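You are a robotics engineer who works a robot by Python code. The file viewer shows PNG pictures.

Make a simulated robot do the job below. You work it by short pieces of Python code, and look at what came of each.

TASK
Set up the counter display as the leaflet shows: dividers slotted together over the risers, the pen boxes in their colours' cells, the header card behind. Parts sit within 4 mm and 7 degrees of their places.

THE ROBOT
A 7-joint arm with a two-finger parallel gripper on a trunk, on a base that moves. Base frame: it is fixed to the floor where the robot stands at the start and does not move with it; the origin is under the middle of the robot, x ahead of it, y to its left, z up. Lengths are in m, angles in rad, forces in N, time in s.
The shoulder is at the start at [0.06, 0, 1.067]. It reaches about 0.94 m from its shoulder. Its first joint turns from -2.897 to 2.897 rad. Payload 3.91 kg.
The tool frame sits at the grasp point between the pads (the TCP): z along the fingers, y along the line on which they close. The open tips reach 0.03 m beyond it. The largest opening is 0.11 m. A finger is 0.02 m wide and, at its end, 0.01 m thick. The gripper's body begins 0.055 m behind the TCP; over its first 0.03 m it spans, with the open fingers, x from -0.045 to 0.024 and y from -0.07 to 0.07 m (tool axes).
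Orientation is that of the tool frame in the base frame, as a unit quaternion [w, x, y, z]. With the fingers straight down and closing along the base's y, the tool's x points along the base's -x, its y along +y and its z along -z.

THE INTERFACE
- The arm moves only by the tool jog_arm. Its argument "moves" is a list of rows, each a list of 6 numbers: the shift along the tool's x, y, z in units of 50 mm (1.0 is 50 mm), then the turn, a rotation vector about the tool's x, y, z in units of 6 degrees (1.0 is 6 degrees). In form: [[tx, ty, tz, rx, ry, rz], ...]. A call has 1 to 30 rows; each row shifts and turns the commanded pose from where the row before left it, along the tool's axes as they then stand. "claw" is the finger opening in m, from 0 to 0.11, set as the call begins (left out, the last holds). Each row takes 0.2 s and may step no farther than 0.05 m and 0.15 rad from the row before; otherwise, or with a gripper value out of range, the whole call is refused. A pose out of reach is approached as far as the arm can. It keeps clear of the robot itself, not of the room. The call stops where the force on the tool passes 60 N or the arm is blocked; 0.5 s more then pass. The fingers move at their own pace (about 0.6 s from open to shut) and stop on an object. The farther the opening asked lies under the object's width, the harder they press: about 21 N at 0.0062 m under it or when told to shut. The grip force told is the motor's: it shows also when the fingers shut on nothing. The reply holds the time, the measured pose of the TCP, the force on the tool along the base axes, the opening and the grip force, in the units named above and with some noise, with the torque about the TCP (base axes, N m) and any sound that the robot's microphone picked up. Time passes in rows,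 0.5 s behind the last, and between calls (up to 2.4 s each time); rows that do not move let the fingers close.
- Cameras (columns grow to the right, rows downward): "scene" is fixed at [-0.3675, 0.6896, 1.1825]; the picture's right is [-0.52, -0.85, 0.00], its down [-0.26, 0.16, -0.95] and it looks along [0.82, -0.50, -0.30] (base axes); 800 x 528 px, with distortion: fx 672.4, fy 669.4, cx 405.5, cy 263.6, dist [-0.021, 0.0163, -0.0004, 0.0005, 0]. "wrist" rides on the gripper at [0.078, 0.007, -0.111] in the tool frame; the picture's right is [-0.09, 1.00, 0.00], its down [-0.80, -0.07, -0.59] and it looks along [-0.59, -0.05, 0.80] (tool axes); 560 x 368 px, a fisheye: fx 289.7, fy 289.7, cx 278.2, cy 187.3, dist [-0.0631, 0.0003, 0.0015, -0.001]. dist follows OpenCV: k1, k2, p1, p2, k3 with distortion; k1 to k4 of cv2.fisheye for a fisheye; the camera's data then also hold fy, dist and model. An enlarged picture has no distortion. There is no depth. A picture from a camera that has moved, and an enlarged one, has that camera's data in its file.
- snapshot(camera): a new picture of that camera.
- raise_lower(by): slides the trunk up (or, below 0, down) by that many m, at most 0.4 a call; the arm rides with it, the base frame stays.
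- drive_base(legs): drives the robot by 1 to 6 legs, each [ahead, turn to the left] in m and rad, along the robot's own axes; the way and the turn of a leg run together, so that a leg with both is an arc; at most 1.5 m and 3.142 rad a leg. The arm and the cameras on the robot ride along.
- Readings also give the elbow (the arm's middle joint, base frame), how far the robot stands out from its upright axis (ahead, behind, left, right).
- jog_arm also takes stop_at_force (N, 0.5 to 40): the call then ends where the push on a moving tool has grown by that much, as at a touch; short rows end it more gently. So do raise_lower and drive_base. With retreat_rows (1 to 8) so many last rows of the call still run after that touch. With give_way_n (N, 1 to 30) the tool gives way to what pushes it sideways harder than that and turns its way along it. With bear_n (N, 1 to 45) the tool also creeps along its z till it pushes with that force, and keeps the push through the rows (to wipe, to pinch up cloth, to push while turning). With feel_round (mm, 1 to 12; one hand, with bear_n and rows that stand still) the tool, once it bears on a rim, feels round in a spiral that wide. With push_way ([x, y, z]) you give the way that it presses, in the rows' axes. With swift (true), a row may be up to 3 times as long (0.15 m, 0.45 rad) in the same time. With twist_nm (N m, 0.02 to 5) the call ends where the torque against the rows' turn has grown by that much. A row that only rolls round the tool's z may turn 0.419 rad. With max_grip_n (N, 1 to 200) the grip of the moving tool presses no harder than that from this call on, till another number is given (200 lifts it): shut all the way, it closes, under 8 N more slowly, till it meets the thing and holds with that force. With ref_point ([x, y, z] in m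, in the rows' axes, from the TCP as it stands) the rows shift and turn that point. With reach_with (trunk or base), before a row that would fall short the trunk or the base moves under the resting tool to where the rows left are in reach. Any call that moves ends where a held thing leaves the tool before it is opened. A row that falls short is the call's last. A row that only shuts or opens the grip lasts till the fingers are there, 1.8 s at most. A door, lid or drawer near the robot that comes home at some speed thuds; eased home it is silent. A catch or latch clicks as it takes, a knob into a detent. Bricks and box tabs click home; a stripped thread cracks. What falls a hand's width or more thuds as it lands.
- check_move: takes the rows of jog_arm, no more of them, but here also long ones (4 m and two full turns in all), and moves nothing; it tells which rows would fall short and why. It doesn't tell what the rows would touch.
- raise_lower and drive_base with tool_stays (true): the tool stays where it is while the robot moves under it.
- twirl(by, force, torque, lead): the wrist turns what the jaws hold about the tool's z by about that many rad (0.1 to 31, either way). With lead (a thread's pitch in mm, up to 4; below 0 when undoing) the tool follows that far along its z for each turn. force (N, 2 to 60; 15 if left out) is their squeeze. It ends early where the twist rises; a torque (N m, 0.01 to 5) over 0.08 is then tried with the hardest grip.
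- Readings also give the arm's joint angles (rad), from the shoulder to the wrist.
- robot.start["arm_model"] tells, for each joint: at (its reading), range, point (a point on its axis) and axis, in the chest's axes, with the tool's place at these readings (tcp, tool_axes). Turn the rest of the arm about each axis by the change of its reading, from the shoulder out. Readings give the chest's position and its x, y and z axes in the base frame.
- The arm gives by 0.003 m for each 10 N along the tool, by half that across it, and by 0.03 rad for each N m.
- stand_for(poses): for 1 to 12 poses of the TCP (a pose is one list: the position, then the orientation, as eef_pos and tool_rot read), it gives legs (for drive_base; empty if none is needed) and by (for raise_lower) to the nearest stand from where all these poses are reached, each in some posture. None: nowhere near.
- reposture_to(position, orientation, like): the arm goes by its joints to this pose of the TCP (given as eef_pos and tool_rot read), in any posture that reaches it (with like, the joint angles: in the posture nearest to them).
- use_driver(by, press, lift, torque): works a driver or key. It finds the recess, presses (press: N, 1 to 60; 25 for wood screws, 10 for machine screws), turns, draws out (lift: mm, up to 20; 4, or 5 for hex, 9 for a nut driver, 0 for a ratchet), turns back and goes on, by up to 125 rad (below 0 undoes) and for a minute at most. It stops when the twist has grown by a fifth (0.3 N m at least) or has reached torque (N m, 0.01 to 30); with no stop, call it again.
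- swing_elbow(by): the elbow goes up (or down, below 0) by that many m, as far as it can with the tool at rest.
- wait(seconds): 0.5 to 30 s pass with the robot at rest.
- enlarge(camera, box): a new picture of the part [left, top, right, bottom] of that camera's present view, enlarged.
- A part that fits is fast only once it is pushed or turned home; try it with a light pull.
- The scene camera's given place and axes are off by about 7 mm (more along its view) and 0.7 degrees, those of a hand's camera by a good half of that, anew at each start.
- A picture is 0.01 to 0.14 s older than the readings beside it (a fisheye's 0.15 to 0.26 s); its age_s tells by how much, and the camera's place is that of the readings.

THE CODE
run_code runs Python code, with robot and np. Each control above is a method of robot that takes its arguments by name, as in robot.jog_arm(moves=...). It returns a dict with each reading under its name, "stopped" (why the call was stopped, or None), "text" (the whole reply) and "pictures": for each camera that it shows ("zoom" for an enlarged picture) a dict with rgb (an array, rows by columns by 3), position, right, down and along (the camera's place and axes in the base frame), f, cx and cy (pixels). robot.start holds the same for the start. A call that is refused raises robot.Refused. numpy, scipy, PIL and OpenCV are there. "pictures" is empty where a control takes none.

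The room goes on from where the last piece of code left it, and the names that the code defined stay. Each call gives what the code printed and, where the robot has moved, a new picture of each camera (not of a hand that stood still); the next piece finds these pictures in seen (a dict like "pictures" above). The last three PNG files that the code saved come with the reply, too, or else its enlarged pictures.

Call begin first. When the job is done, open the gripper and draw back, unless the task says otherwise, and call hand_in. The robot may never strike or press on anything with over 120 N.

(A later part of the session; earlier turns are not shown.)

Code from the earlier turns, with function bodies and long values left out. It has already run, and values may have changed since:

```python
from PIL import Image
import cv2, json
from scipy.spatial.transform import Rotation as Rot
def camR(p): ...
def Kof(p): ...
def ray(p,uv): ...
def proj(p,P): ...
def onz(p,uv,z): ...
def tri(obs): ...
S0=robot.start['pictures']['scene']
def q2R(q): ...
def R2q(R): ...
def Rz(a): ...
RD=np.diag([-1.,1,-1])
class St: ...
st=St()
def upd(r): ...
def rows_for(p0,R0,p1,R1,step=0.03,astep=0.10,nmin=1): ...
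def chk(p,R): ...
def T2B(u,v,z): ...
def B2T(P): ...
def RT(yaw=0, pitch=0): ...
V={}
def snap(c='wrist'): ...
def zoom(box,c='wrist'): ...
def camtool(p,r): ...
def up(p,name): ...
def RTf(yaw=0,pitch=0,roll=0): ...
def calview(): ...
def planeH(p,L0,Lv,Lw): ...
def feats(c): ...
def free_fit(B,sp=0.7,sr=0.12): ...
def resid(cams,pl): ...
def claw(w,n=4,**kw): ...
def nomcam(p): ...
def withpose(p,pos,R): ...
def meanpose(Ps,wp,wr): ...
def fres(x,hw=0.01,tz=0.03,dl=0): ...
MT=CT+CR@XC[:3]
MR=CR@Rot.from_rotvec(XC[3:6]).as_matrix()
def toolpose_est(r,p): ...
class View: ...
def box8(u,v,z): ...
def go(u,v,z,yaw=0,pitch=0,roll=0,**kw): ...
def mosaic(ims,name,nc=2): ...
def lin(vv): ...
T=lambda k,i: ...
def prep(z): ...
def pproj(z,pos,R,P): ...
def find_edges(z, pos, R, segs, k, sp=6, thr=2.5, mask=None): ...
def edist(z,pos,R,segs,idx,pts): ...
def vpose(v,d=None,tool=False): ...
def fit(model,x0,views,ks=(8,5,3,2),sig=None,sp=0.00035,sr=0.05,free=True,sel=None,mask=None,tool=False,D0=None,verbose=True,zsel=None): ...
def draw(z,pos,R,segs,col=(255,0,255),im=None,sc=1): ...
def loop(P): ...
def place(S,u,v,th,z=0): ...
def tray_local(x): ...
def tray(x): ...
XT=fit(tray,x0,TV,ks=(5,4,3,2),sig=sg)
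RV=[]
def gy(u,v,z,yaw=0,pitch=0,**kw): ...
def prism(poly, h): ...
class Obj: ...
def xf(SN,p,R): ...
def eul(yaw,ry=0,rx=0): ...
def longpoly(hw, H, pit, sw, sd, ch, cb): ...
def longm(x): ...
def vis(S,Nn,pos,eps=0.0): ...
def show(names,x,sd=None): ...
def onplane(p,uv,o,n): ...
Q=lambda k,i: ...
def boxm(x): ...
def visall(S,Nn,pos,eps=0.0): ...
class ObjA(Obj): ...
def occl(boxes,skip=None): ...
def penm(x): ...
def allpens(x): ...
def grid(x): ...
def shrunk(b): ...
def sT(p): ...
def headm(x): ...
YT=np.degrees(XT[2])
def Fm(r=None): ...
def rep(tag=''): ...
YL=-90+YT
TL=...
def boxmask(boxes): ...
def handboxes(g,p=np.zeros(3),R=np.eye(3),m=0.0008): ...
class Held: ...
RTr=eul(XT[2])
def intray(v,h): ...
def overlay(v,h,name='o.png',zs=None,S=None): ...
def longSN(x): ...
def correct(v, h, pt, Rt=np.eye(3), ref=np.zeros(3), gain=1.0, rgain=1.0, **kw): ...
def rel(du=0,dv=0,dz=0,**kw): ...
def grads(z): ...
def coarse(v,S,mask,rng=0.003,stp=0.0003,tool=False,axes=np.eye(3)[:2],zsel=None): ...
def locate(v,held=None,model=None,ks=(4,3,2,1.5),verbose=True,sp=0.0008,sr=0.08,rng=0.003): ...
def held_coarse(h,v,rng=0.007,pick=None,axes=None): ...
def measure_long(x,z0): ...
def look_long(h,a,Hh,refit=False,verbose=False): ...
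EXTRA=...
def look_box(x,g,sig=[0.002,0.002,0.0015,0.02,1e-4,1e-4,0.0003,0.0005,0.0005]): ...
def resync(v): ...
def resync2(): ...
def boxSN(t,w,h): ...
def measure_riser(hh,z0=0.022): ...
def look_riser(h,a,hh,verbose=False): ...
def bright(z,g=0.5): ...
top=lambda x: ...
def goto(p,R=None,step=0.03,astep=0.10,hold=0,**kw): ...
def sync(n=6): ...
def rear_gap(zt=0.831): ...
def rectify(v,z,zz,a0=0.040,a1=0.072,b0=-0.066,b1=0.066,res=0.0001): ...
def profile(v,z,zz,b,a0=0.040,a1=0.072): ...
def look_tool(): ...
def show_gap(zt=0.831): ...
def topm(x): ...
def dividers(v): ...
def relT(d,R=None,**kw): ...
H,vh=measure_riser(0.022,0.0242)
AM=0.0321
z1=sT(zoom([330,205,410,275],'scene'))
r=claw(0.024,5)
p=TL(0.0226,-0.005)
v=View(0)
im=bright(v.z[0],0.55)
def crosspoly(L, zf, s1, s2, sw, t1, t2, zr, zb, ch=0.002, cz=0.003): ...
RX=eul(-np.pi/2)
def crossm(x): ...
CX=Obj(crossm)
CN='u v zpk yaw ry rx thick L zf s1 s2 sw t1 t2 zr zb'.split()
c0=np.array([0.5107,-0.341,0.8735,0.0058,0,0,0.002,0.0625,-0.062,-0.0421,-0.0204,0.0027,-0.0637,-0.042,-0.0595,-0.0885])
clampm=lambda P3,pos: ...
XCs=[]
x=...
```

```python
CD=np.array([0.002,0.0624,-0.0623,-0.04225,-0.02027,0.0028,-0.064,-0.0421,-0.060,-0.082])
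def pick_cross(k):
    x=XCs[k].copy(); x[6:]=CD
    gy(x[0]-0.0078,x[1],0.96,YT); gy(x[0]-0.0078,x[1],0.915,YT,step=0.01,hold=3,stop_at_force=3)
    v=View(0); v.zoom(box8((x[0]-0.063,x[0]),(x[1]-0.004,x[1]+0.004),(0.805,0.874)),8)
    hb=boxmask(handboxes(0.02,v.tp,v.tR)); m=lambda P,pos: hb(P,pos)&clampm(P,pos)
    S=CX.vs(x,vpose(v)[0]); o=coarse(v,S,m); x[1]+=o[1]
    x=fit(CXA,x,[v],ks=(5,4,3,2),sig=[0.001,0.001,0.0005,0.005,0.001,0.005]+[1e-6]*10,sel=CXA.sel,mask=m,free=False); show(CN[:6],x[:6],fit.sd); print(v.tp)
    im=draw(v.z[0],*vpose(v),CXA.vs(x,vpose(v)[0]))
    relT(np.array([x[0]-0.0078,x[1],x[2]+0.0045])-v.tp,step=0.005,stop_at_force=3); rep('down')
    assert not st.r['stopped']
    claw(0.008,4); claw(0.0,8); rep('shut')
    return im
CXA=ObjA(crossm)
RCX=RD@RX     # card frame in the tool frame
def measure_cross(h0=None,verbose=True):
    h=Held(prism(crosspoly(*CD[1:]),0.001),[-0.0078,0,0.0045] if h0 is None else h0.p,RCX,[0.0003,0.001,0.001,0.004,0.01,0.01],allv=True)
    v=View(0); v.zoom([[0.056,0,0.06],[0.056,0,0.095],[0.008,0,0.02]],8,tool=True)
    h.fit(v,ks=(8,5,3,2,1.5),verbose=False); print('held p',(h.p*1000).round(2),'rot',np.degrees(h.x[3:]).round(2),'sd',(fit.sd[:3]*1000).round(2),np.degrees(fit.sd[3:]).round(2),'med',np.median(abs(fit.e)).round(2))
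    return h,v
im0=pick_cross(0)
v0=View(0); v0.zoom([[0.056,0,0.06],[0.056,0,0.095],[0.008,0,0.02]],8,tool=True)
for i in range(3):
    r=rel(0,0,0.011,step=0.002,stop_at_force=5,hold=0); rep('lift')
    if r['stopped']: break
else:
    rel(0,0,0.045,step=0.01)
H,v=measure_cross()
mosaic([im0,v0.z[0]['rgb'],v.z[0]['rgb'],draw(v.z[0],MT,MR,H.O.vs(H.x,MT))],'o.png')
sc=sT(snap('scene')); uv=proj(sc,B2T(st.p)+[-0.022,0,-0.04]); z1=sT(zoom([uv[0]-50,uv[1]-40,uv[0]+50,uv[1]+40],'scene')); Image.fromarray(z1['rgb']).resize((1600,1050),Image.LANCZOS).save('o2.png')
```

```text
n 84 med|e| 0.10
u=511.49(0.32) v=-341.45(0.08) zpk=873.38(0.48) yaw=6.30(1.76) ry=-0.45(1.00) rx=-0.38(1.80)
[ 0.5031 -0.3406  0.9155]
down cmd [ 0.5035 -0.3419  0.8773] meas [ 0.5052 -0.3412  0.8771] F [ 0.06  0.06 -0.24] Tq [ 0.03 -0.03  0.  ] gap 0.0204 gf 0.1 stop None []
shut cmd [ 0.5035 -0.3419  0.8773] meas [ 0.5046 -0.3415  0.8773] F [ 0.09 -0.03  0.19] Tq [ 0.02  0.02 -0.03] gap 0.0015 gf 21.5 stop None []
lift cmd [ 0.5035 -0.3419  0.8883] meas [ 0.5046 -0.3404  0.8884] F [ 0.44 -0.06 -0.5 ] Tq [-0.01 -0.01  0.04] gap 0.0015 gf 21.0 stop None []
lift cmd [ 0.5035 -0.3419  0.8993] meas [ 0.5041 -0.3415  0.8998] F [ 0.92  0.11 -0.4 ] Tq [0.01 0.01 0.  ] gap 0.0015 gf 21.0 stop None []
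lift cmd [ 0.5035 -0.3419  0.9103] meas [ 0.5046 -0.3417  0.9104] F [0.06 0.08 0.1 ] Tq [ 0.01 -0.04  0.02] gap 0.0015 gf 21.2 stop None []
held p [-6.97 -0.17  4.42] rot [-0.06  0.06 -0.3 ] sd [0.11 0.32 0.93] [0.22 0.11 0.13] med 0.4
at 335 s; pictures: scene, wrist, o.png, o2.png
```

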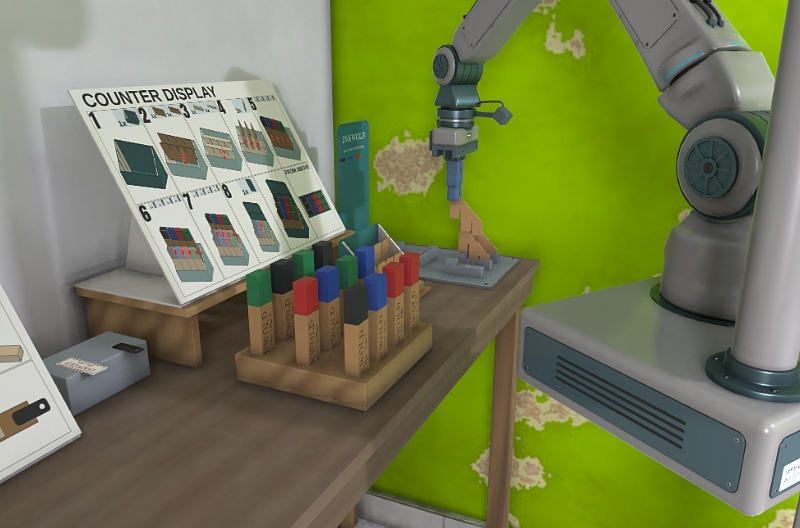

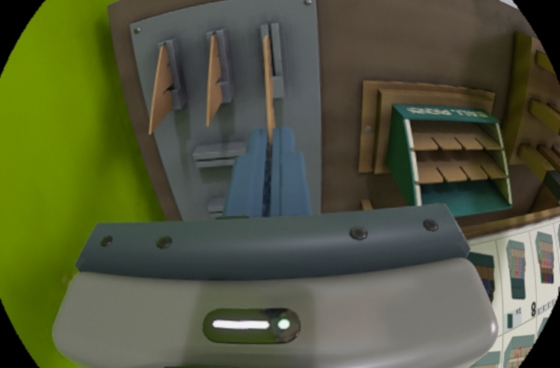

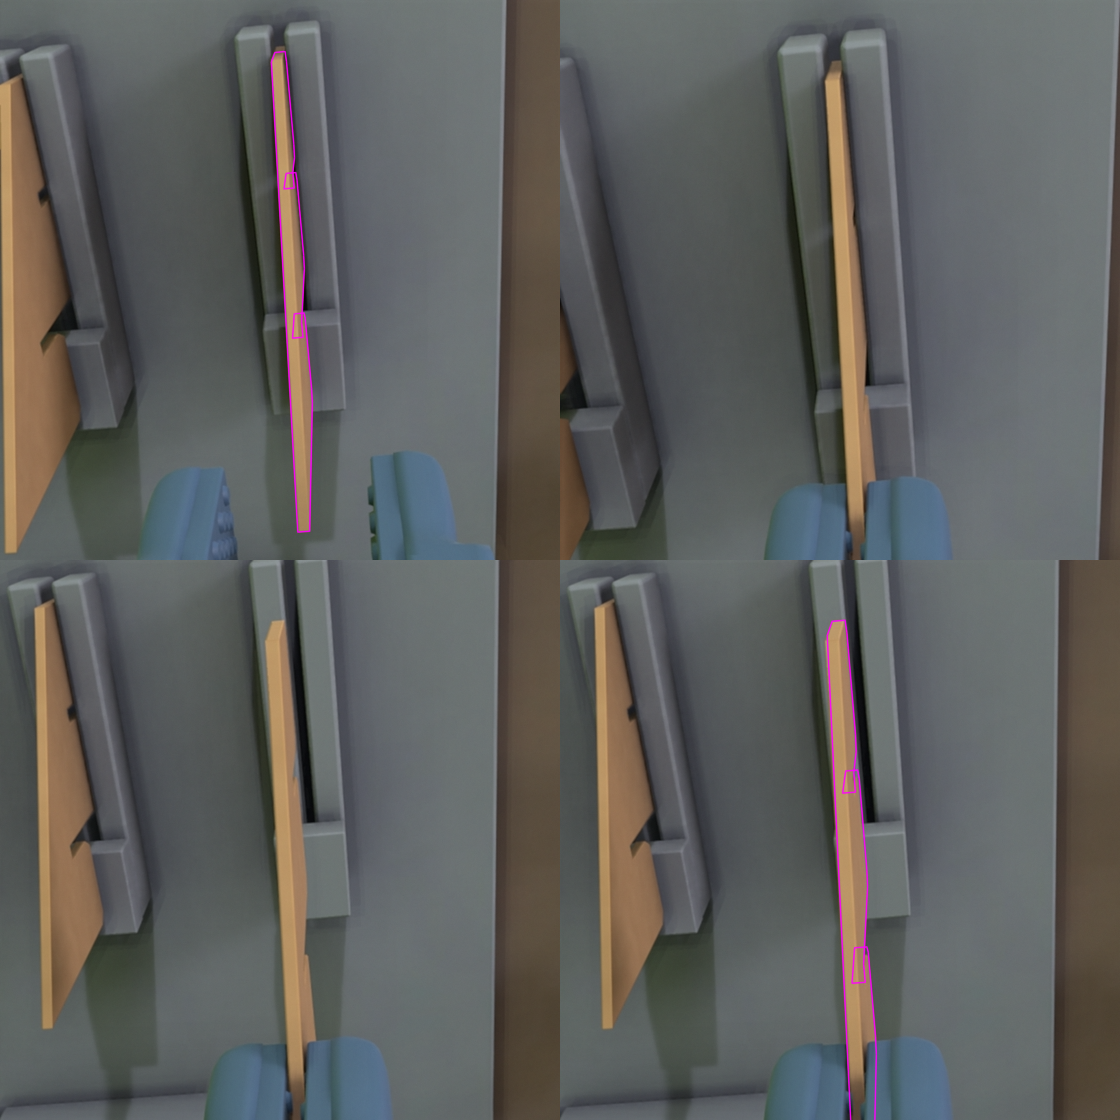

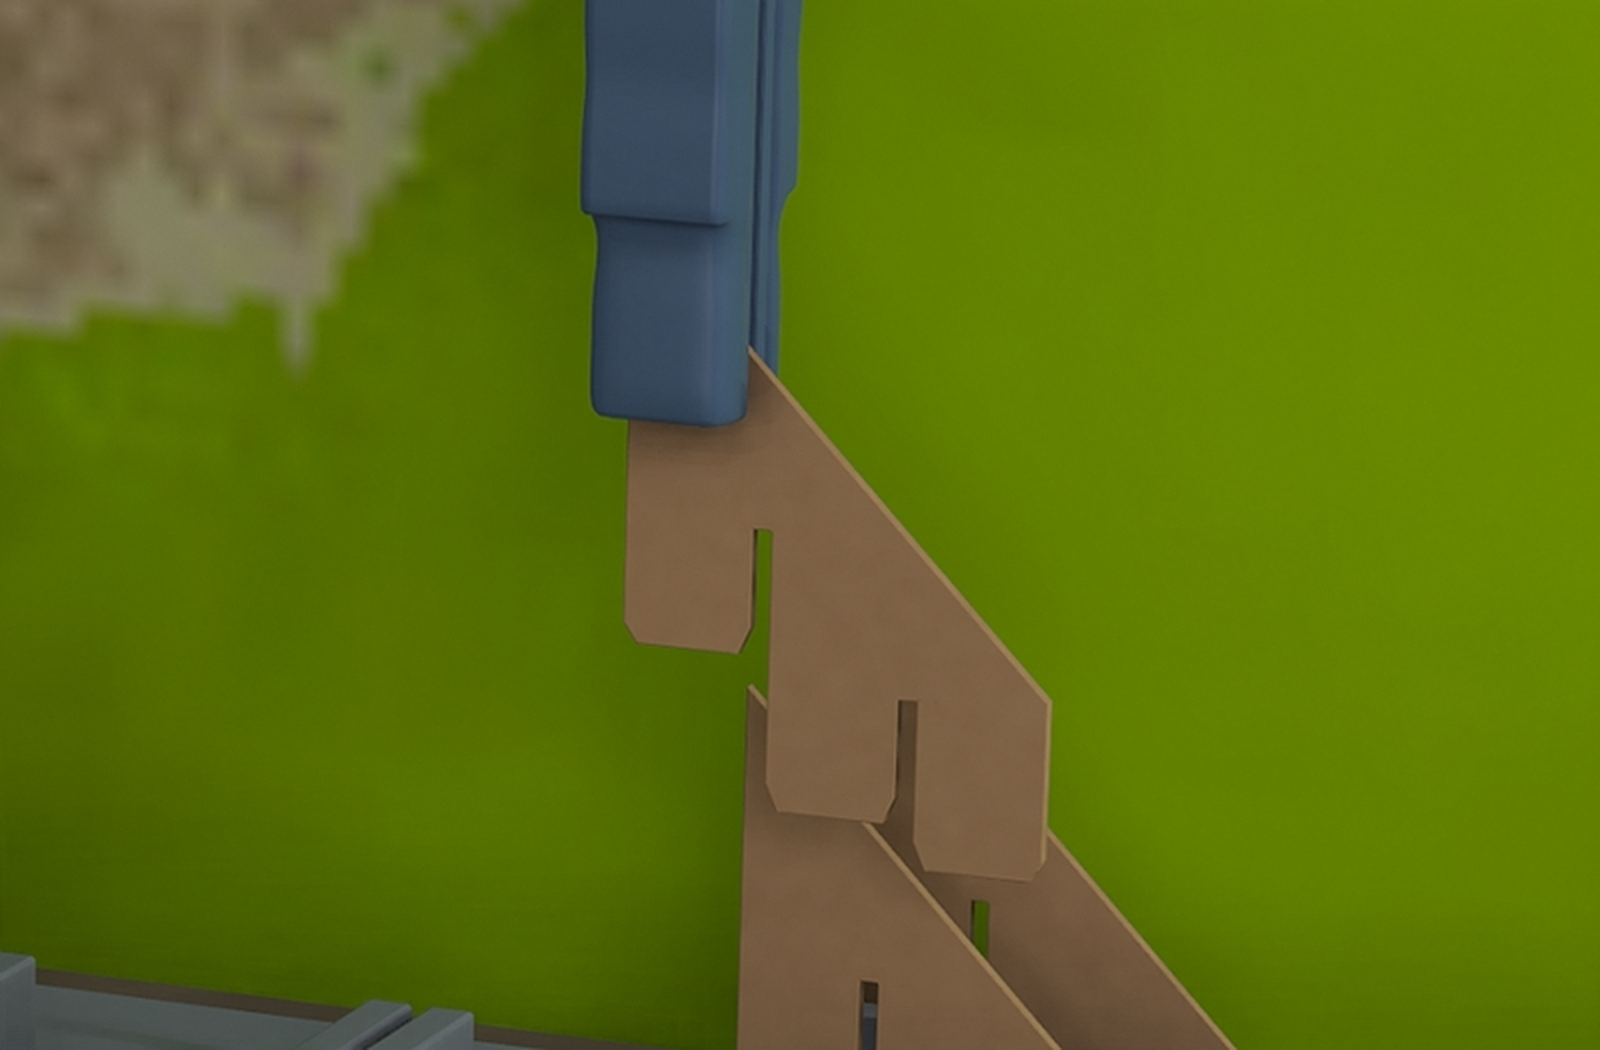

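```python
def crosspoly(L,zf,s1,s2,sw,t1,t2,zr,zb,ch=0.002,cz=0.003,zq=-0.0885):
    return [(0,0),(-L,zf),(-L,zq+cz),(-L+ch,zq),(s1-sw/2-ch,zq),(s1-sw/2,zq+cz),(s1-sw/2,t1),(s1+sw/2,t1),(s1+sw/2,zb+cz),(s1+sw/2+ch,zb),
       (s2-sw/2-ch,zb),(s2-sw/2,zb+cz),(s2-sw/2,t2),(s2+sw/2,t2),(s2+sw/2,zr+cz),(s2+sw/2+ch,zr),(-ch,zr),(0,zr+cz)]
H,v=measure_cross()
AC=0.06335
def look_cross(h,b,verbose=False):
    v=View(0)
    v.zoom(box8((0.53,0.60),(-0.225,-0.17),(0.832,0.895)),4); v.zoom(box8((0.53,0.60),(-0.142,-0.088),(0.832,0.895)),4)
    locate(v,h,verbose=verbose); p,R=intray(v,h)
    c=(p+np.array([[0,CD[3],-0.064],[0,CD[4],-0.0421],[0,0,0]])@R.T)*1000
    print('slot a %.2f %.2f (21.1 43.0) b %.2f %.2f (%.2f) zpk %.1f'%(c[0,0],c[1,0],c[0,1],c[1,1],b*1000,c[2,2]),'rot',np.degrees(Rot.from_matrix(R@RX.T).as_rotvec()).round(2),'F',Fm(),'q %.2f'%v.q[1])
    v.c=c; v.e=np.array([32.05-c[:2,0].mean(),b*1000-c[:2,1].mean()])/1000
    return v
def to_tray_cross(b):
    p=TL(AC-0.0072,b)
    gy(*B2T(st.p)[:2],1.005,YT,step=0.02); gy(p[0],p[1],1.005,YT,step=0.025); gy(p[0],p[1],0.975,YT,step=0.008,hold=3,stop_at_force=2.5)
B3=[-0.0307,0.0,0.0307]
to_tray_cross(B3[0])
H,vh=measure_cross(H); v=look_cross(H,B3[0],True)
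correct(v,H,[0.03205,B3[0],0.962-0.053],Rt=RX,ref=[0,(CD[3]+CD[4])/2,-0.053],rgain=0.6,stop_at_force=2.5); v=look_cross(H,B3[0])
rel(*v.e,0); v=look_cross(H,B3[0])
overlay(v,H); z1=sT(zoom([335,185,415,265],'scene')); Image.fromarray(z1['rgb']).resize((1600,1050),Image.LANCZOS).save('o2.png')
```

```text
held p [-7.54 -0.08  4.44] rot [-0.02  0.01 -0.03] sd [0.11 0.33 0.92] [0.22 0.09 0.11] med 0.17
held p [-7.46 -0.06  4.26] rot [-0.02  0.04  0.11] sd [0.1  0.33 0.92] [0.22 0.08 0.11] med 0.16
n 495 med|e| 0.13
coarse [0.9 0.9 0. ] cam delta [ 0.65  0.87 -0.82] [ 0.03 -0.02  0.01] (495, np.float64(0.12992239693867802), np.float64(0.8727272727272727))
slot a 22.75 44.75 (21.1 43.0) b -30.23 -30.19 (-30.70) zpk 969.8 rot [0.04 0.05 0.16] F [ 0.23  0.02 -0.12] q 0.13
slot a 21.38 43.33 (21.1 43.0) b -30.98 -30.94 (-30.70) zpk 962.4 rot [ 0.   -0.08  0.1 ] F [-0.07  0.11  0.01] q 0.18
slot a 20.86 42.84 (21.1 43.0) b -29.91 -29.86 (-30.70) zpk 962.4 rot [ 0.04 -0.02  0.16] F [0.26 0.08 0.09] q 0.14
at 342 s; pictures: scene, wrist, o.png, o2.png
```

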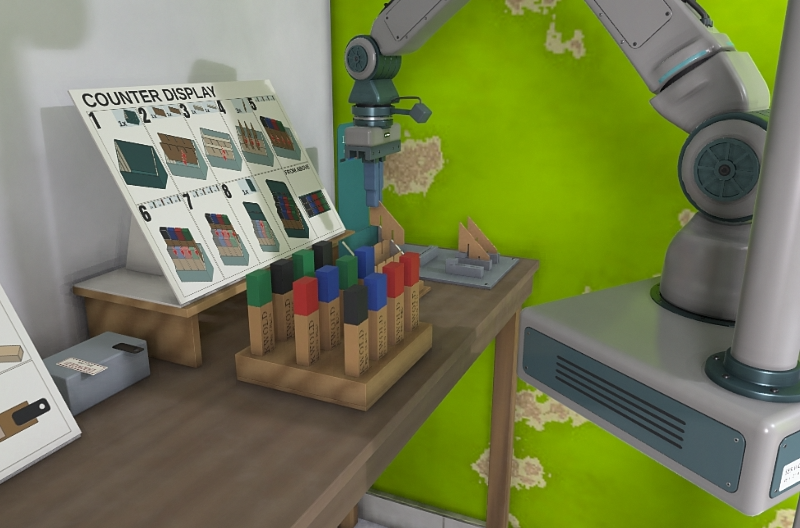

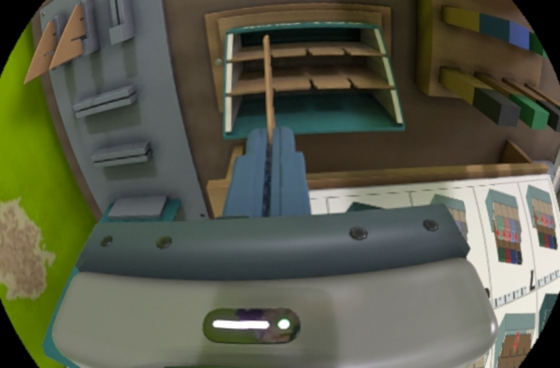

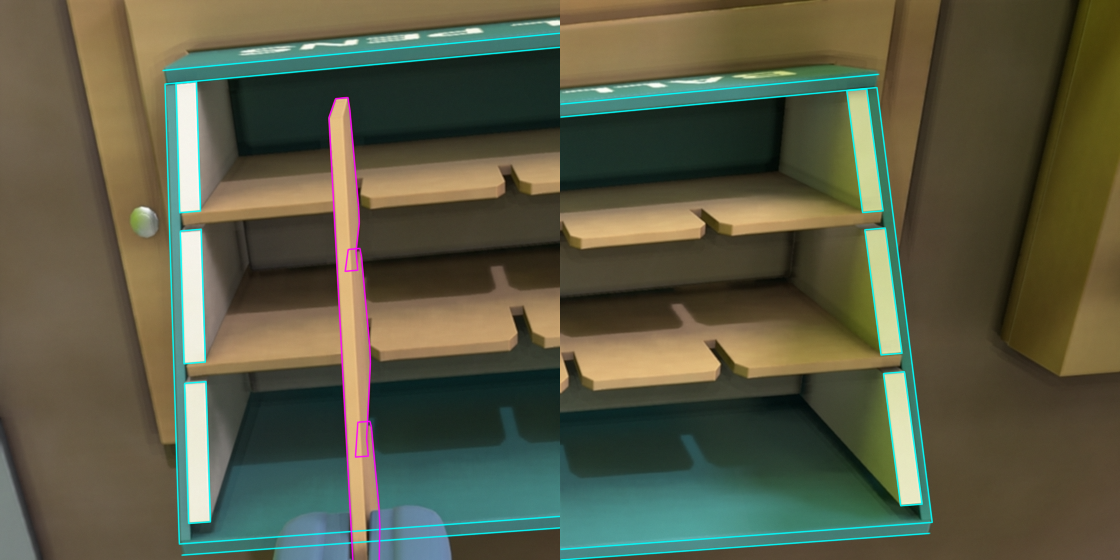

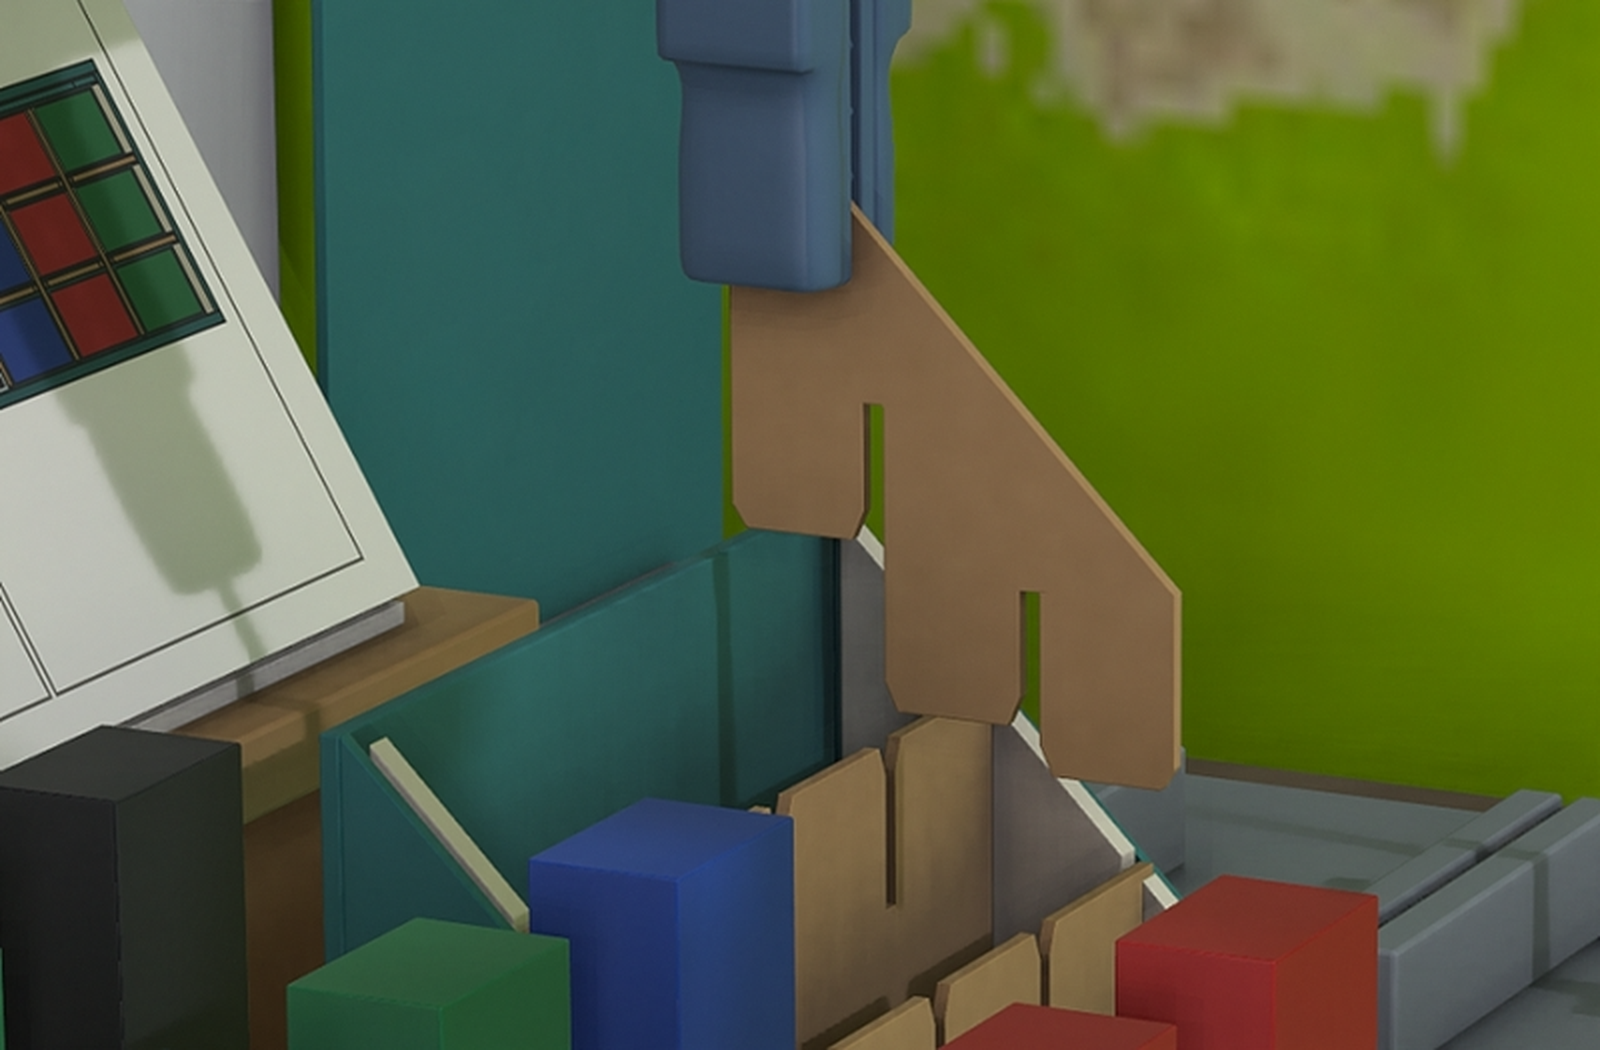

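```python
def insert_cross(h,b,v):
    for zt in (0.940,0.922,0.908,0.899):
        rel(*(0.8*v.e),zt-v.c[2,2]/1000,step=0.002,stop_at_force=3); stp=st.r['stopped']; v=look_cross(h,b)
        if stp: return v,False
    rel(*(0.5*v.e),-0.008,step=0.001,stop_at_force=3); v=look_cross(h,b)
    return v,True
v,ok=insert_cross(H,B3[0],v); rep()
overlay(v,H); z1=sT(zoom([335,195,415,275],'scene')); Image.fromarray(z1['rgb']).save('o2.png')
```

```text
slot a 20.03 41.99 (21.1 43.0) b -31.48 -31.43 (-30.70) zpk 939.4 rot [ 0.01 -0.04  0.14] F [-0.36 -0.13 -0.03] q 0.14
slot a 21.31 43.28 (21.1 43.0) b -29.94 -29.89 (-30.70) zpk 922.8 rot [ 0.04 -0.04  0.17] F [ 0.07  0.27 -0.02] q 0.15
slot a 21.02 42.99 (21.1 43.0) b -31.09 -31.06 (-30.70) zpk 907.6 rot [ 0.02 -0.02  0.1 ] F [ 0.13  0.08 -0.07] q 0.15
slot a 21.52 43.49 (21.1 43.0) b -30.87 -30.84 (-30.70) zpk 900.1 rot [-0.02 -0.03  0.07] F [ 0.12 -0.27  0.07] q 0.16
STOPPED: stopped in row 8: the force on the tool changed by as much as was aske
slot a 21.07 43.04 (21.1 43.0) b -31.12 -31.09 (-30.70) zpk 895.6 rot [ 0.02 -0.01  0.09] F [-0.61 -0.19  1.2 ] q 0.18
 cmd [ 0.5868 -0.1874  0.9002] meas [ 0.5874 -0.188   0.9012] F [-0.61 -0.19  1.2 ] Tq [-0.02  0.    0.05] gap 0.0015 gf 21.0 stop stopped in row 8: the force on the tool changed by as much as was asked; the commanded pose now lies on the row's line, as far along as the tool got []
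at 354 s; pictures: scene, wrist, o.png, o2.png
```

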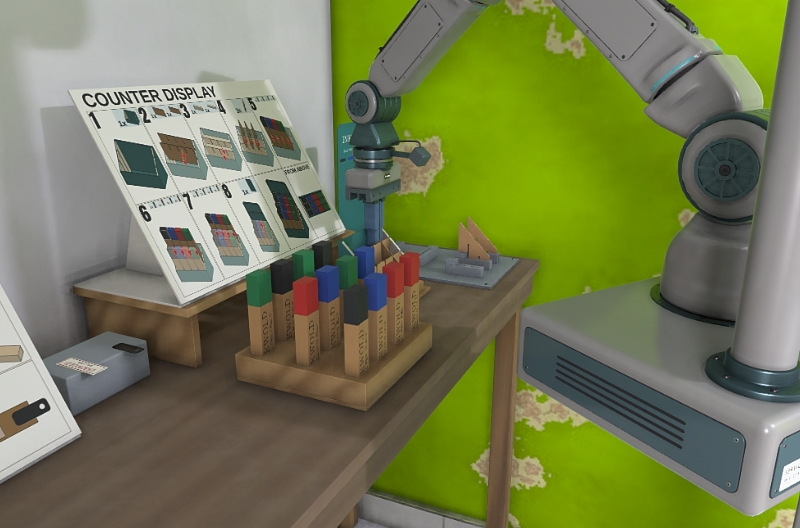

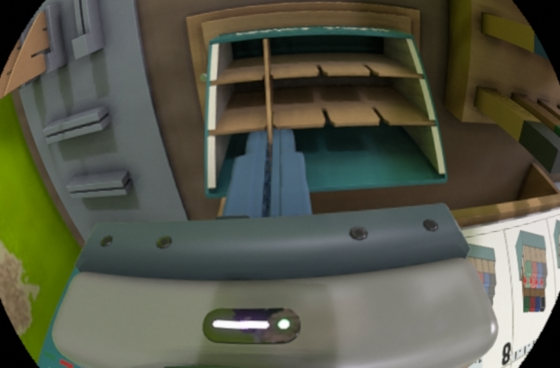

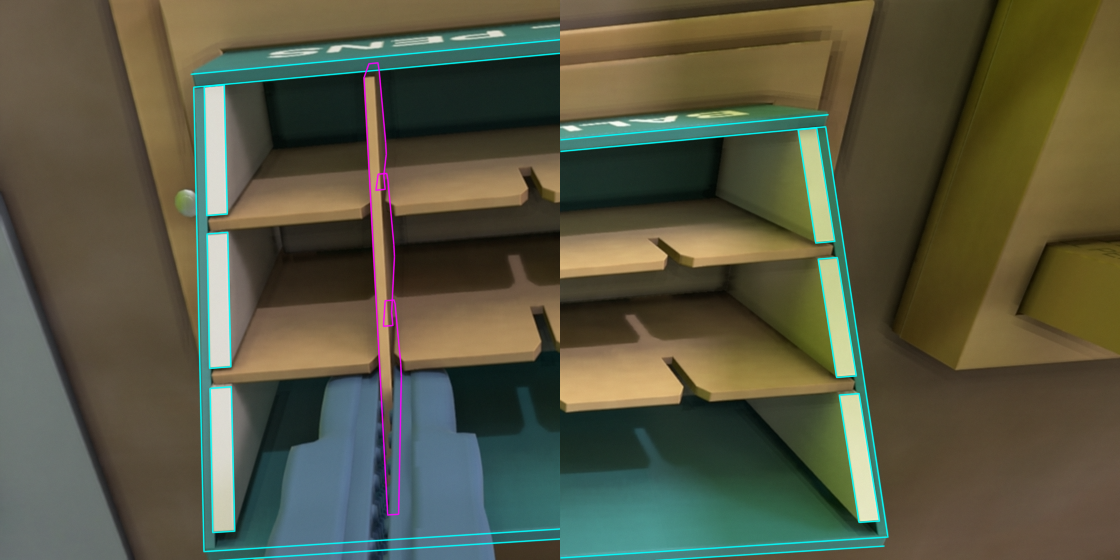

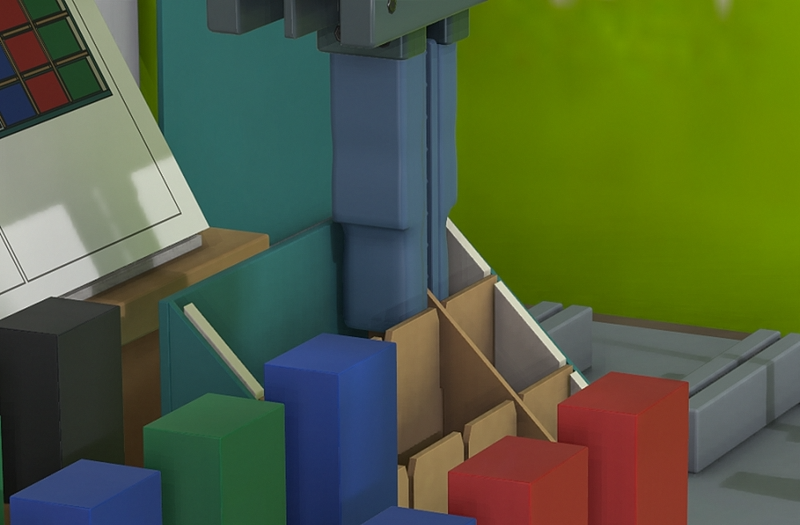

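```python
def release_cross():
    rel(-0.0002,0,0.0002); claw(0.008,5); rep('open')
    rel(0,0,0.035,step=0.004,stop_at_force=3); assert not st.r['stopped']
    gy(*B2T(st.p)[:2],0.99,YT,step=0.02); claw(0.02,2)
def fetch_cross(k,b):
    im0=pick_cross(k)
    for i in range(3):
        r=rel(0,0,0.011,step=0.002,stop_at_force=5,hold=0)
        assert not r['stopped']
    rel(0,0,0.045,step=0.01); rep('lifted')
    to_tray_cross(b)
    h,vh=measure_cross(); v=look_cross(h,b)
    correct(v,h,[0.03205,b,0.962-0.053],Rt=RX,ref=[0,(CD[3]+CD[4])/2,-0.053],rgain=0.5,stop_at_force=2.5); v=look_cross(h,b)
    mosaic([im0,draw(vh.z[0],MT,MR,h.O.vs(h.x,MT))],'o3.png')
    return h,v
release_cross()
EXTRA.append((np.r_[TL(0.032,B3[0])[:2],0.84],RTr,np.array([0.032,0.002,0.02])))
H,v=fetch_cross(1,B3[1])
overlay(v,H); z1=sT(zoom([335,185,415,265],'scene')); Image.fromarray(z1['rgb']).save('o2.png')
```

```text
open cmd [ 0.5866 -0.1874  0.9004] meas [ 0.5875 -0.188   0.9011] F [0.05 0.11 0.18] Tq [ 0.02 -0.01  0.  ] gap 0.0085 gf 0.0 stop None []
n 84 med|e| 0.10
u=511.75(0.32) v=-391.39(0.08) zpk=873.33(0.48) yaw=6.74(1.78) ry=-0.93(1.00) rx=-0.45(1.80)
[ 0.5041 -0.3904  0.9152]
down cmd [ 0.503  -0.392   0.8776] meas [ 0.503  -0.3926  0.8779] F [ 0.56 -0.06 -0.1 ] Tq [-0.02 -0.02  0.  ] gap 0.0195 gf 0.2 stop None []
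shut cmd [ 0.503  -0.392   0.8776] meas [ 0.5031 -0.3924  0.8777] F [0.17 0.32 0.13] Tq [ 0.05 -0.01 -0.01] gap 0.0012 gf 21.1 stop None []
lifted cmd [ 0.503  -0.392   0.9556] meas [ 0.5041 -0.392   0.9545] F [ 0.35 -0.15  0.03] Tq [-0.01 -0.   -0.01] gap 0.0012 gf 21.4 stop None []
held p [-7.3  -0.06  4.31] rot [-0.05  0.04  0.1 ] sd [0.1  0.33 0.87] [0.22 0.08 0.11] med 0.18
slot a 21.45 43.46 (21.1 43.0) b 0.81 0.84 (0.00) zpk 969.9 rot [-0.01  0.06  0.07] F [-0.25  0.12 -0.15] q 0.19
slot a 20.82 42.83 (21.1 43.0) b -0.47 -0.45 (0.00) zpk 961.2 rot [0.04 0.08 0.08] F [ 0.64  0.25 -0.3 ] q 0.20
at 383 s; pictures: scene, wrist, o3.png, o.png, o2.png
```

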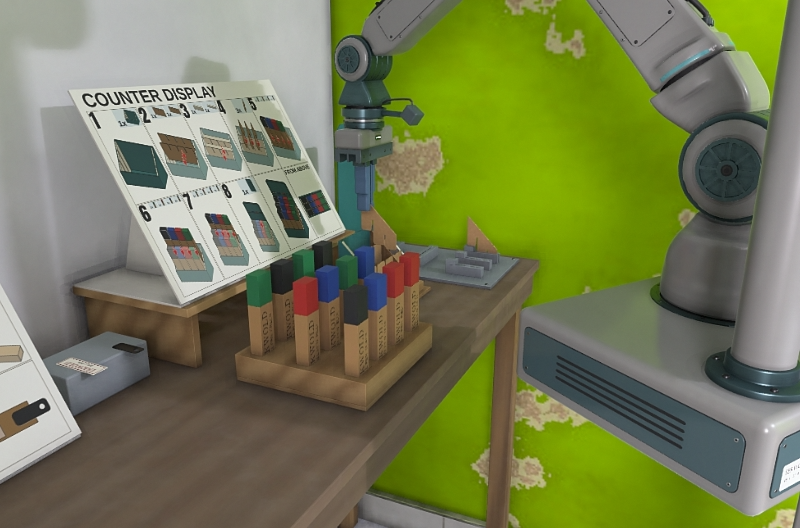

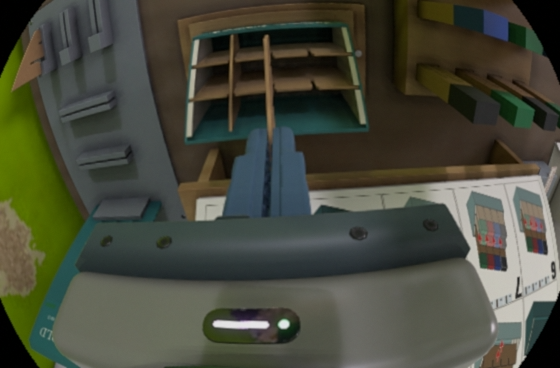

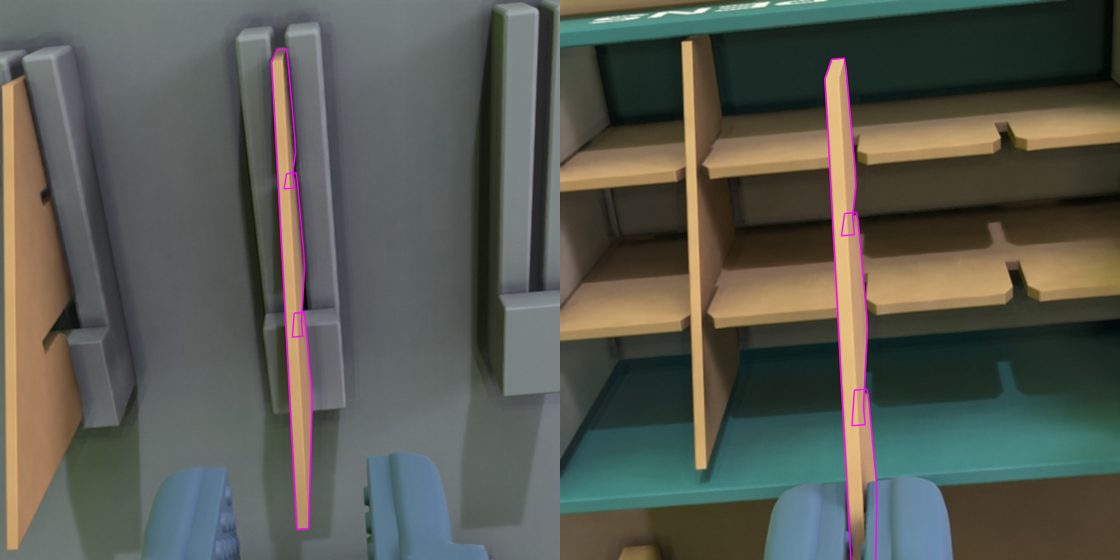

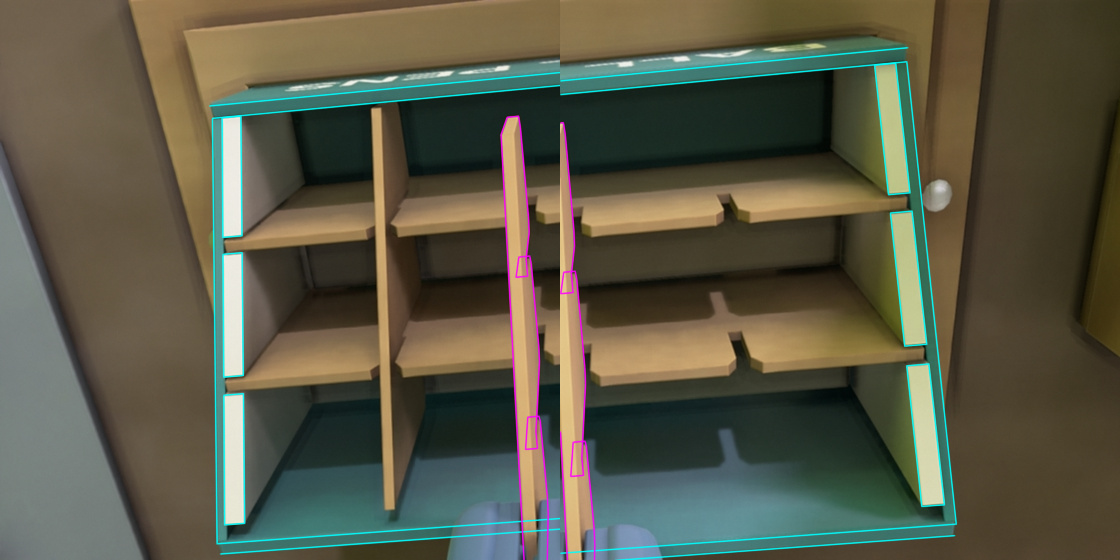

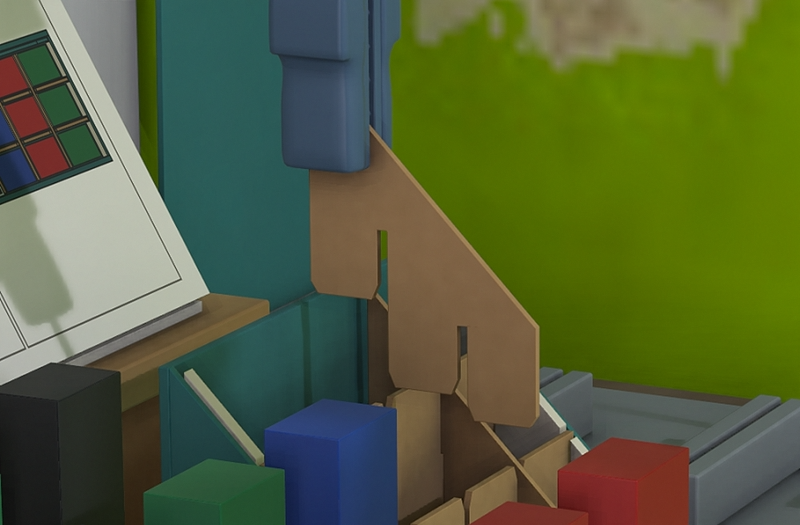

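```python
def insert_cross(h,b,v):
    for zt in (0.940,0.922,0.908,0.899):
        rel(*(0.5*v.e),zt-v.c[2,2]/1000,step=0.002,stop_at_force=3); stp=st.r['stopped']; v=look_cross(h,b)
        if stp: return v,False
    rel(*(0.4*v.e),-0.008,step=0.001,stop_at_force=3); v=look_cross(h,b)
    return v,True
v,ok=insert_cross(H,B3[1],v); rep(); print(ok)
overlay(v,H)
```

```text
slot a 21.24 43.25 (21.1 43.0) b -0.38 -0.36 (0.00) zpk 940.9 rot [0.1  0.09 0.14] F [ 0.18 -0.22 -0.19] q 0.19
slot a 21.46 43.46 (21.1 43.0) b -0.31 -0.28 (0.00) zpk 921.7 rot [0.04 0.03 0.11] F [-0.05  0.08 -0.12] q 0.25
slot a 21.24 43.24 (21.1 43.0) b -0.39 -0.36 (0.00) zpk 908.1 rot [0.03 0.05 0.12] F [ 0.49  0.28 -0.04] q 0.16
slot a 21.28 43.28 (21.1 43.0) b -0.13 -0.09 (0.00) zpk 898.9 rot [0.02 0.05 0.1 ] F [ 0.13  0.47 -0.15] q 0.16
STOPPED: stopped in row 7: the force on the tool changed by as much as was aske
slot a 21.03 43.05 (21.1 43.0) b -0.33 -0.30 (0.00) zpk 895.7 rot [0.07 0.09 0.15] F [ 0.47 -0.2   0.6 ] q 0.14
 cmd [ 0.5872 -0.1562  0.9006] meas [ 0.5882 -0.1578  0.9002] F [ 0.47 -0.2   0.6 ] Tq [0.02 0.01 0.  ] gap 0.0012 gf 20.9 stop stopped in row 7: the force on the tool changed by as much as was asked; the commanded pose now lies on the row's line, as far along as the tool got []
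True
at 395 s; pictures: scene, wrist, o.png
```

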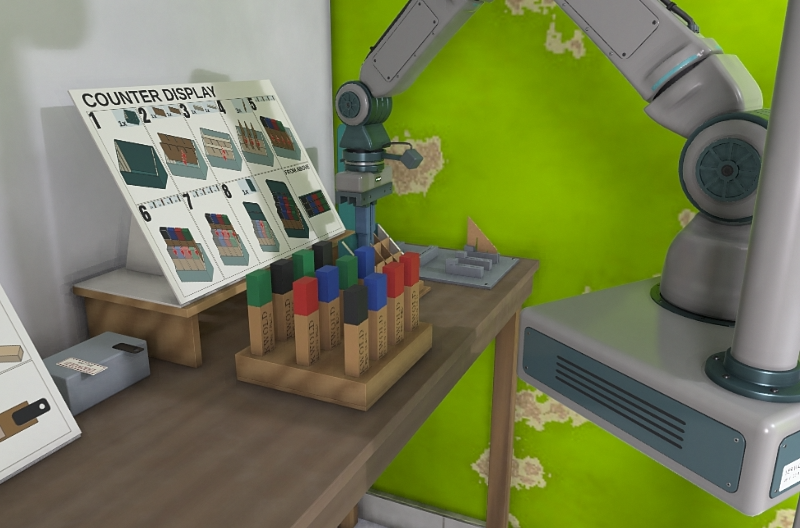

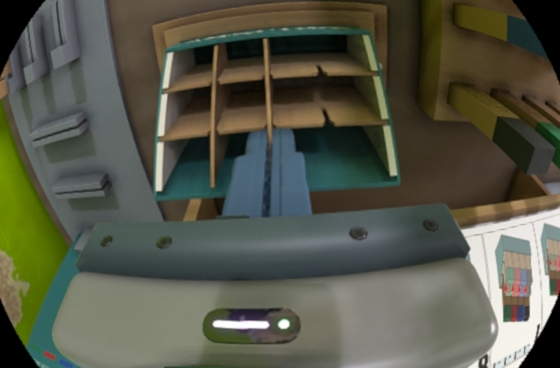

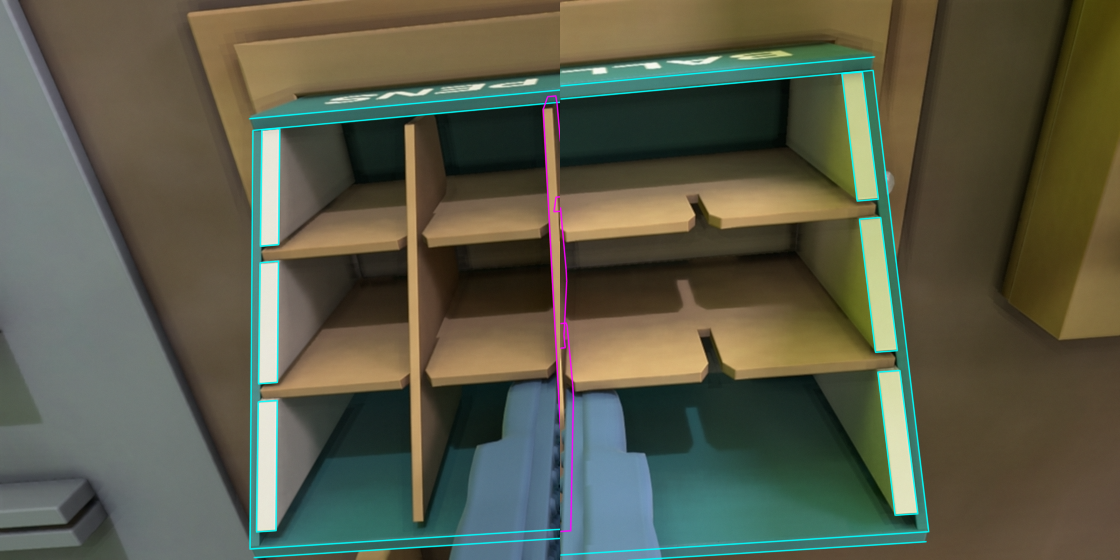

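```python
X,e=tri([(S0,(410,166)),(V['a'],(58,197))]); print('wall stain',B2T(X),e)
assert B2T(X)[1]<-0.54
release_cross()
EXTRA.append((np.r_[TL(0.032,B3[1])[:2],0.84],RTr,np.array([0.032,0.002,0.02])))
H,v=fetch_cross(2,B3[2])
overlay(v,H); z1=sT(zoom([325,185,405,265],'scene')); Image.fromarray(z1['rgb']).save('o2.png')
```

```text
wall stain [ 0.6769 -0.5512  0.9496] [4.2, 4.2]
open cmd [ 0.587  -0.1562  0.9008] meas [ 0.5883 -0.1577  0.9001] F [ 0.2  -0.15  0.13] Tq [ 0.01  0.02 -0.01] gap 0.0085 gf 0.0 stop None []
n 84 med|e| 0.09
u=511.91(0.32) v=-441.67(0.07) zpk=873.80(0.48) yaw=7.39(1.78) ry=-0.26(1.00) rx=-0.50(1.83)
[ 0.5032 -0.4416  0.9147]
down cmd [ 0.5042 -0.4407  0.8786] meas [ 0.5044 -0.4418  0.8793] F [ 0.4  -0.   -0.33] Tq [-0.01  0.03 -0.02] gap 0.0196 gf 0.1 stop None []
shut cmd [ 0.5042 -0.4407  0.8786] meas [ 0.5046 -0.4419  0.8792] F [ 0.13 -0.    0.33] Tq [0.01 0.   0.  ] gap 0.001 gf 20.7 stop None []
lifted cmd [ 0.5042 -0.4407  0.9566] meas [ 0.5044 -0.4411  0.9553] F [-0.    0.16  0.18] Tq [ 0.01 -0.02  0.02] gap 0.001 gf 20.5 stop None []
held p [-7.06  0.13  4.6 ] rot [-0.06 -0.29  0.16] sd [0.1  0.33 0.91] [0.22 0.08 0.1 ] med 0.16
slot a 21.08 43.13 (21.1 43.0) b 30.09 30.28 (30.70) zpk 969.8 rot [-0.27  0.17  0.22] F [-0.05 -0.38 -0.03] q 0.14
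slot a 21.37 43.38 (21.1 43.0) b 31.09 31.30 (30.70) zpk 961.8 rot [-0.34  0.09  0.21] F [-0.13  0.06 -0.17] q 0.14
at 425 s; pictures: scene, wrist, o3.png, o.png, o2.png
```

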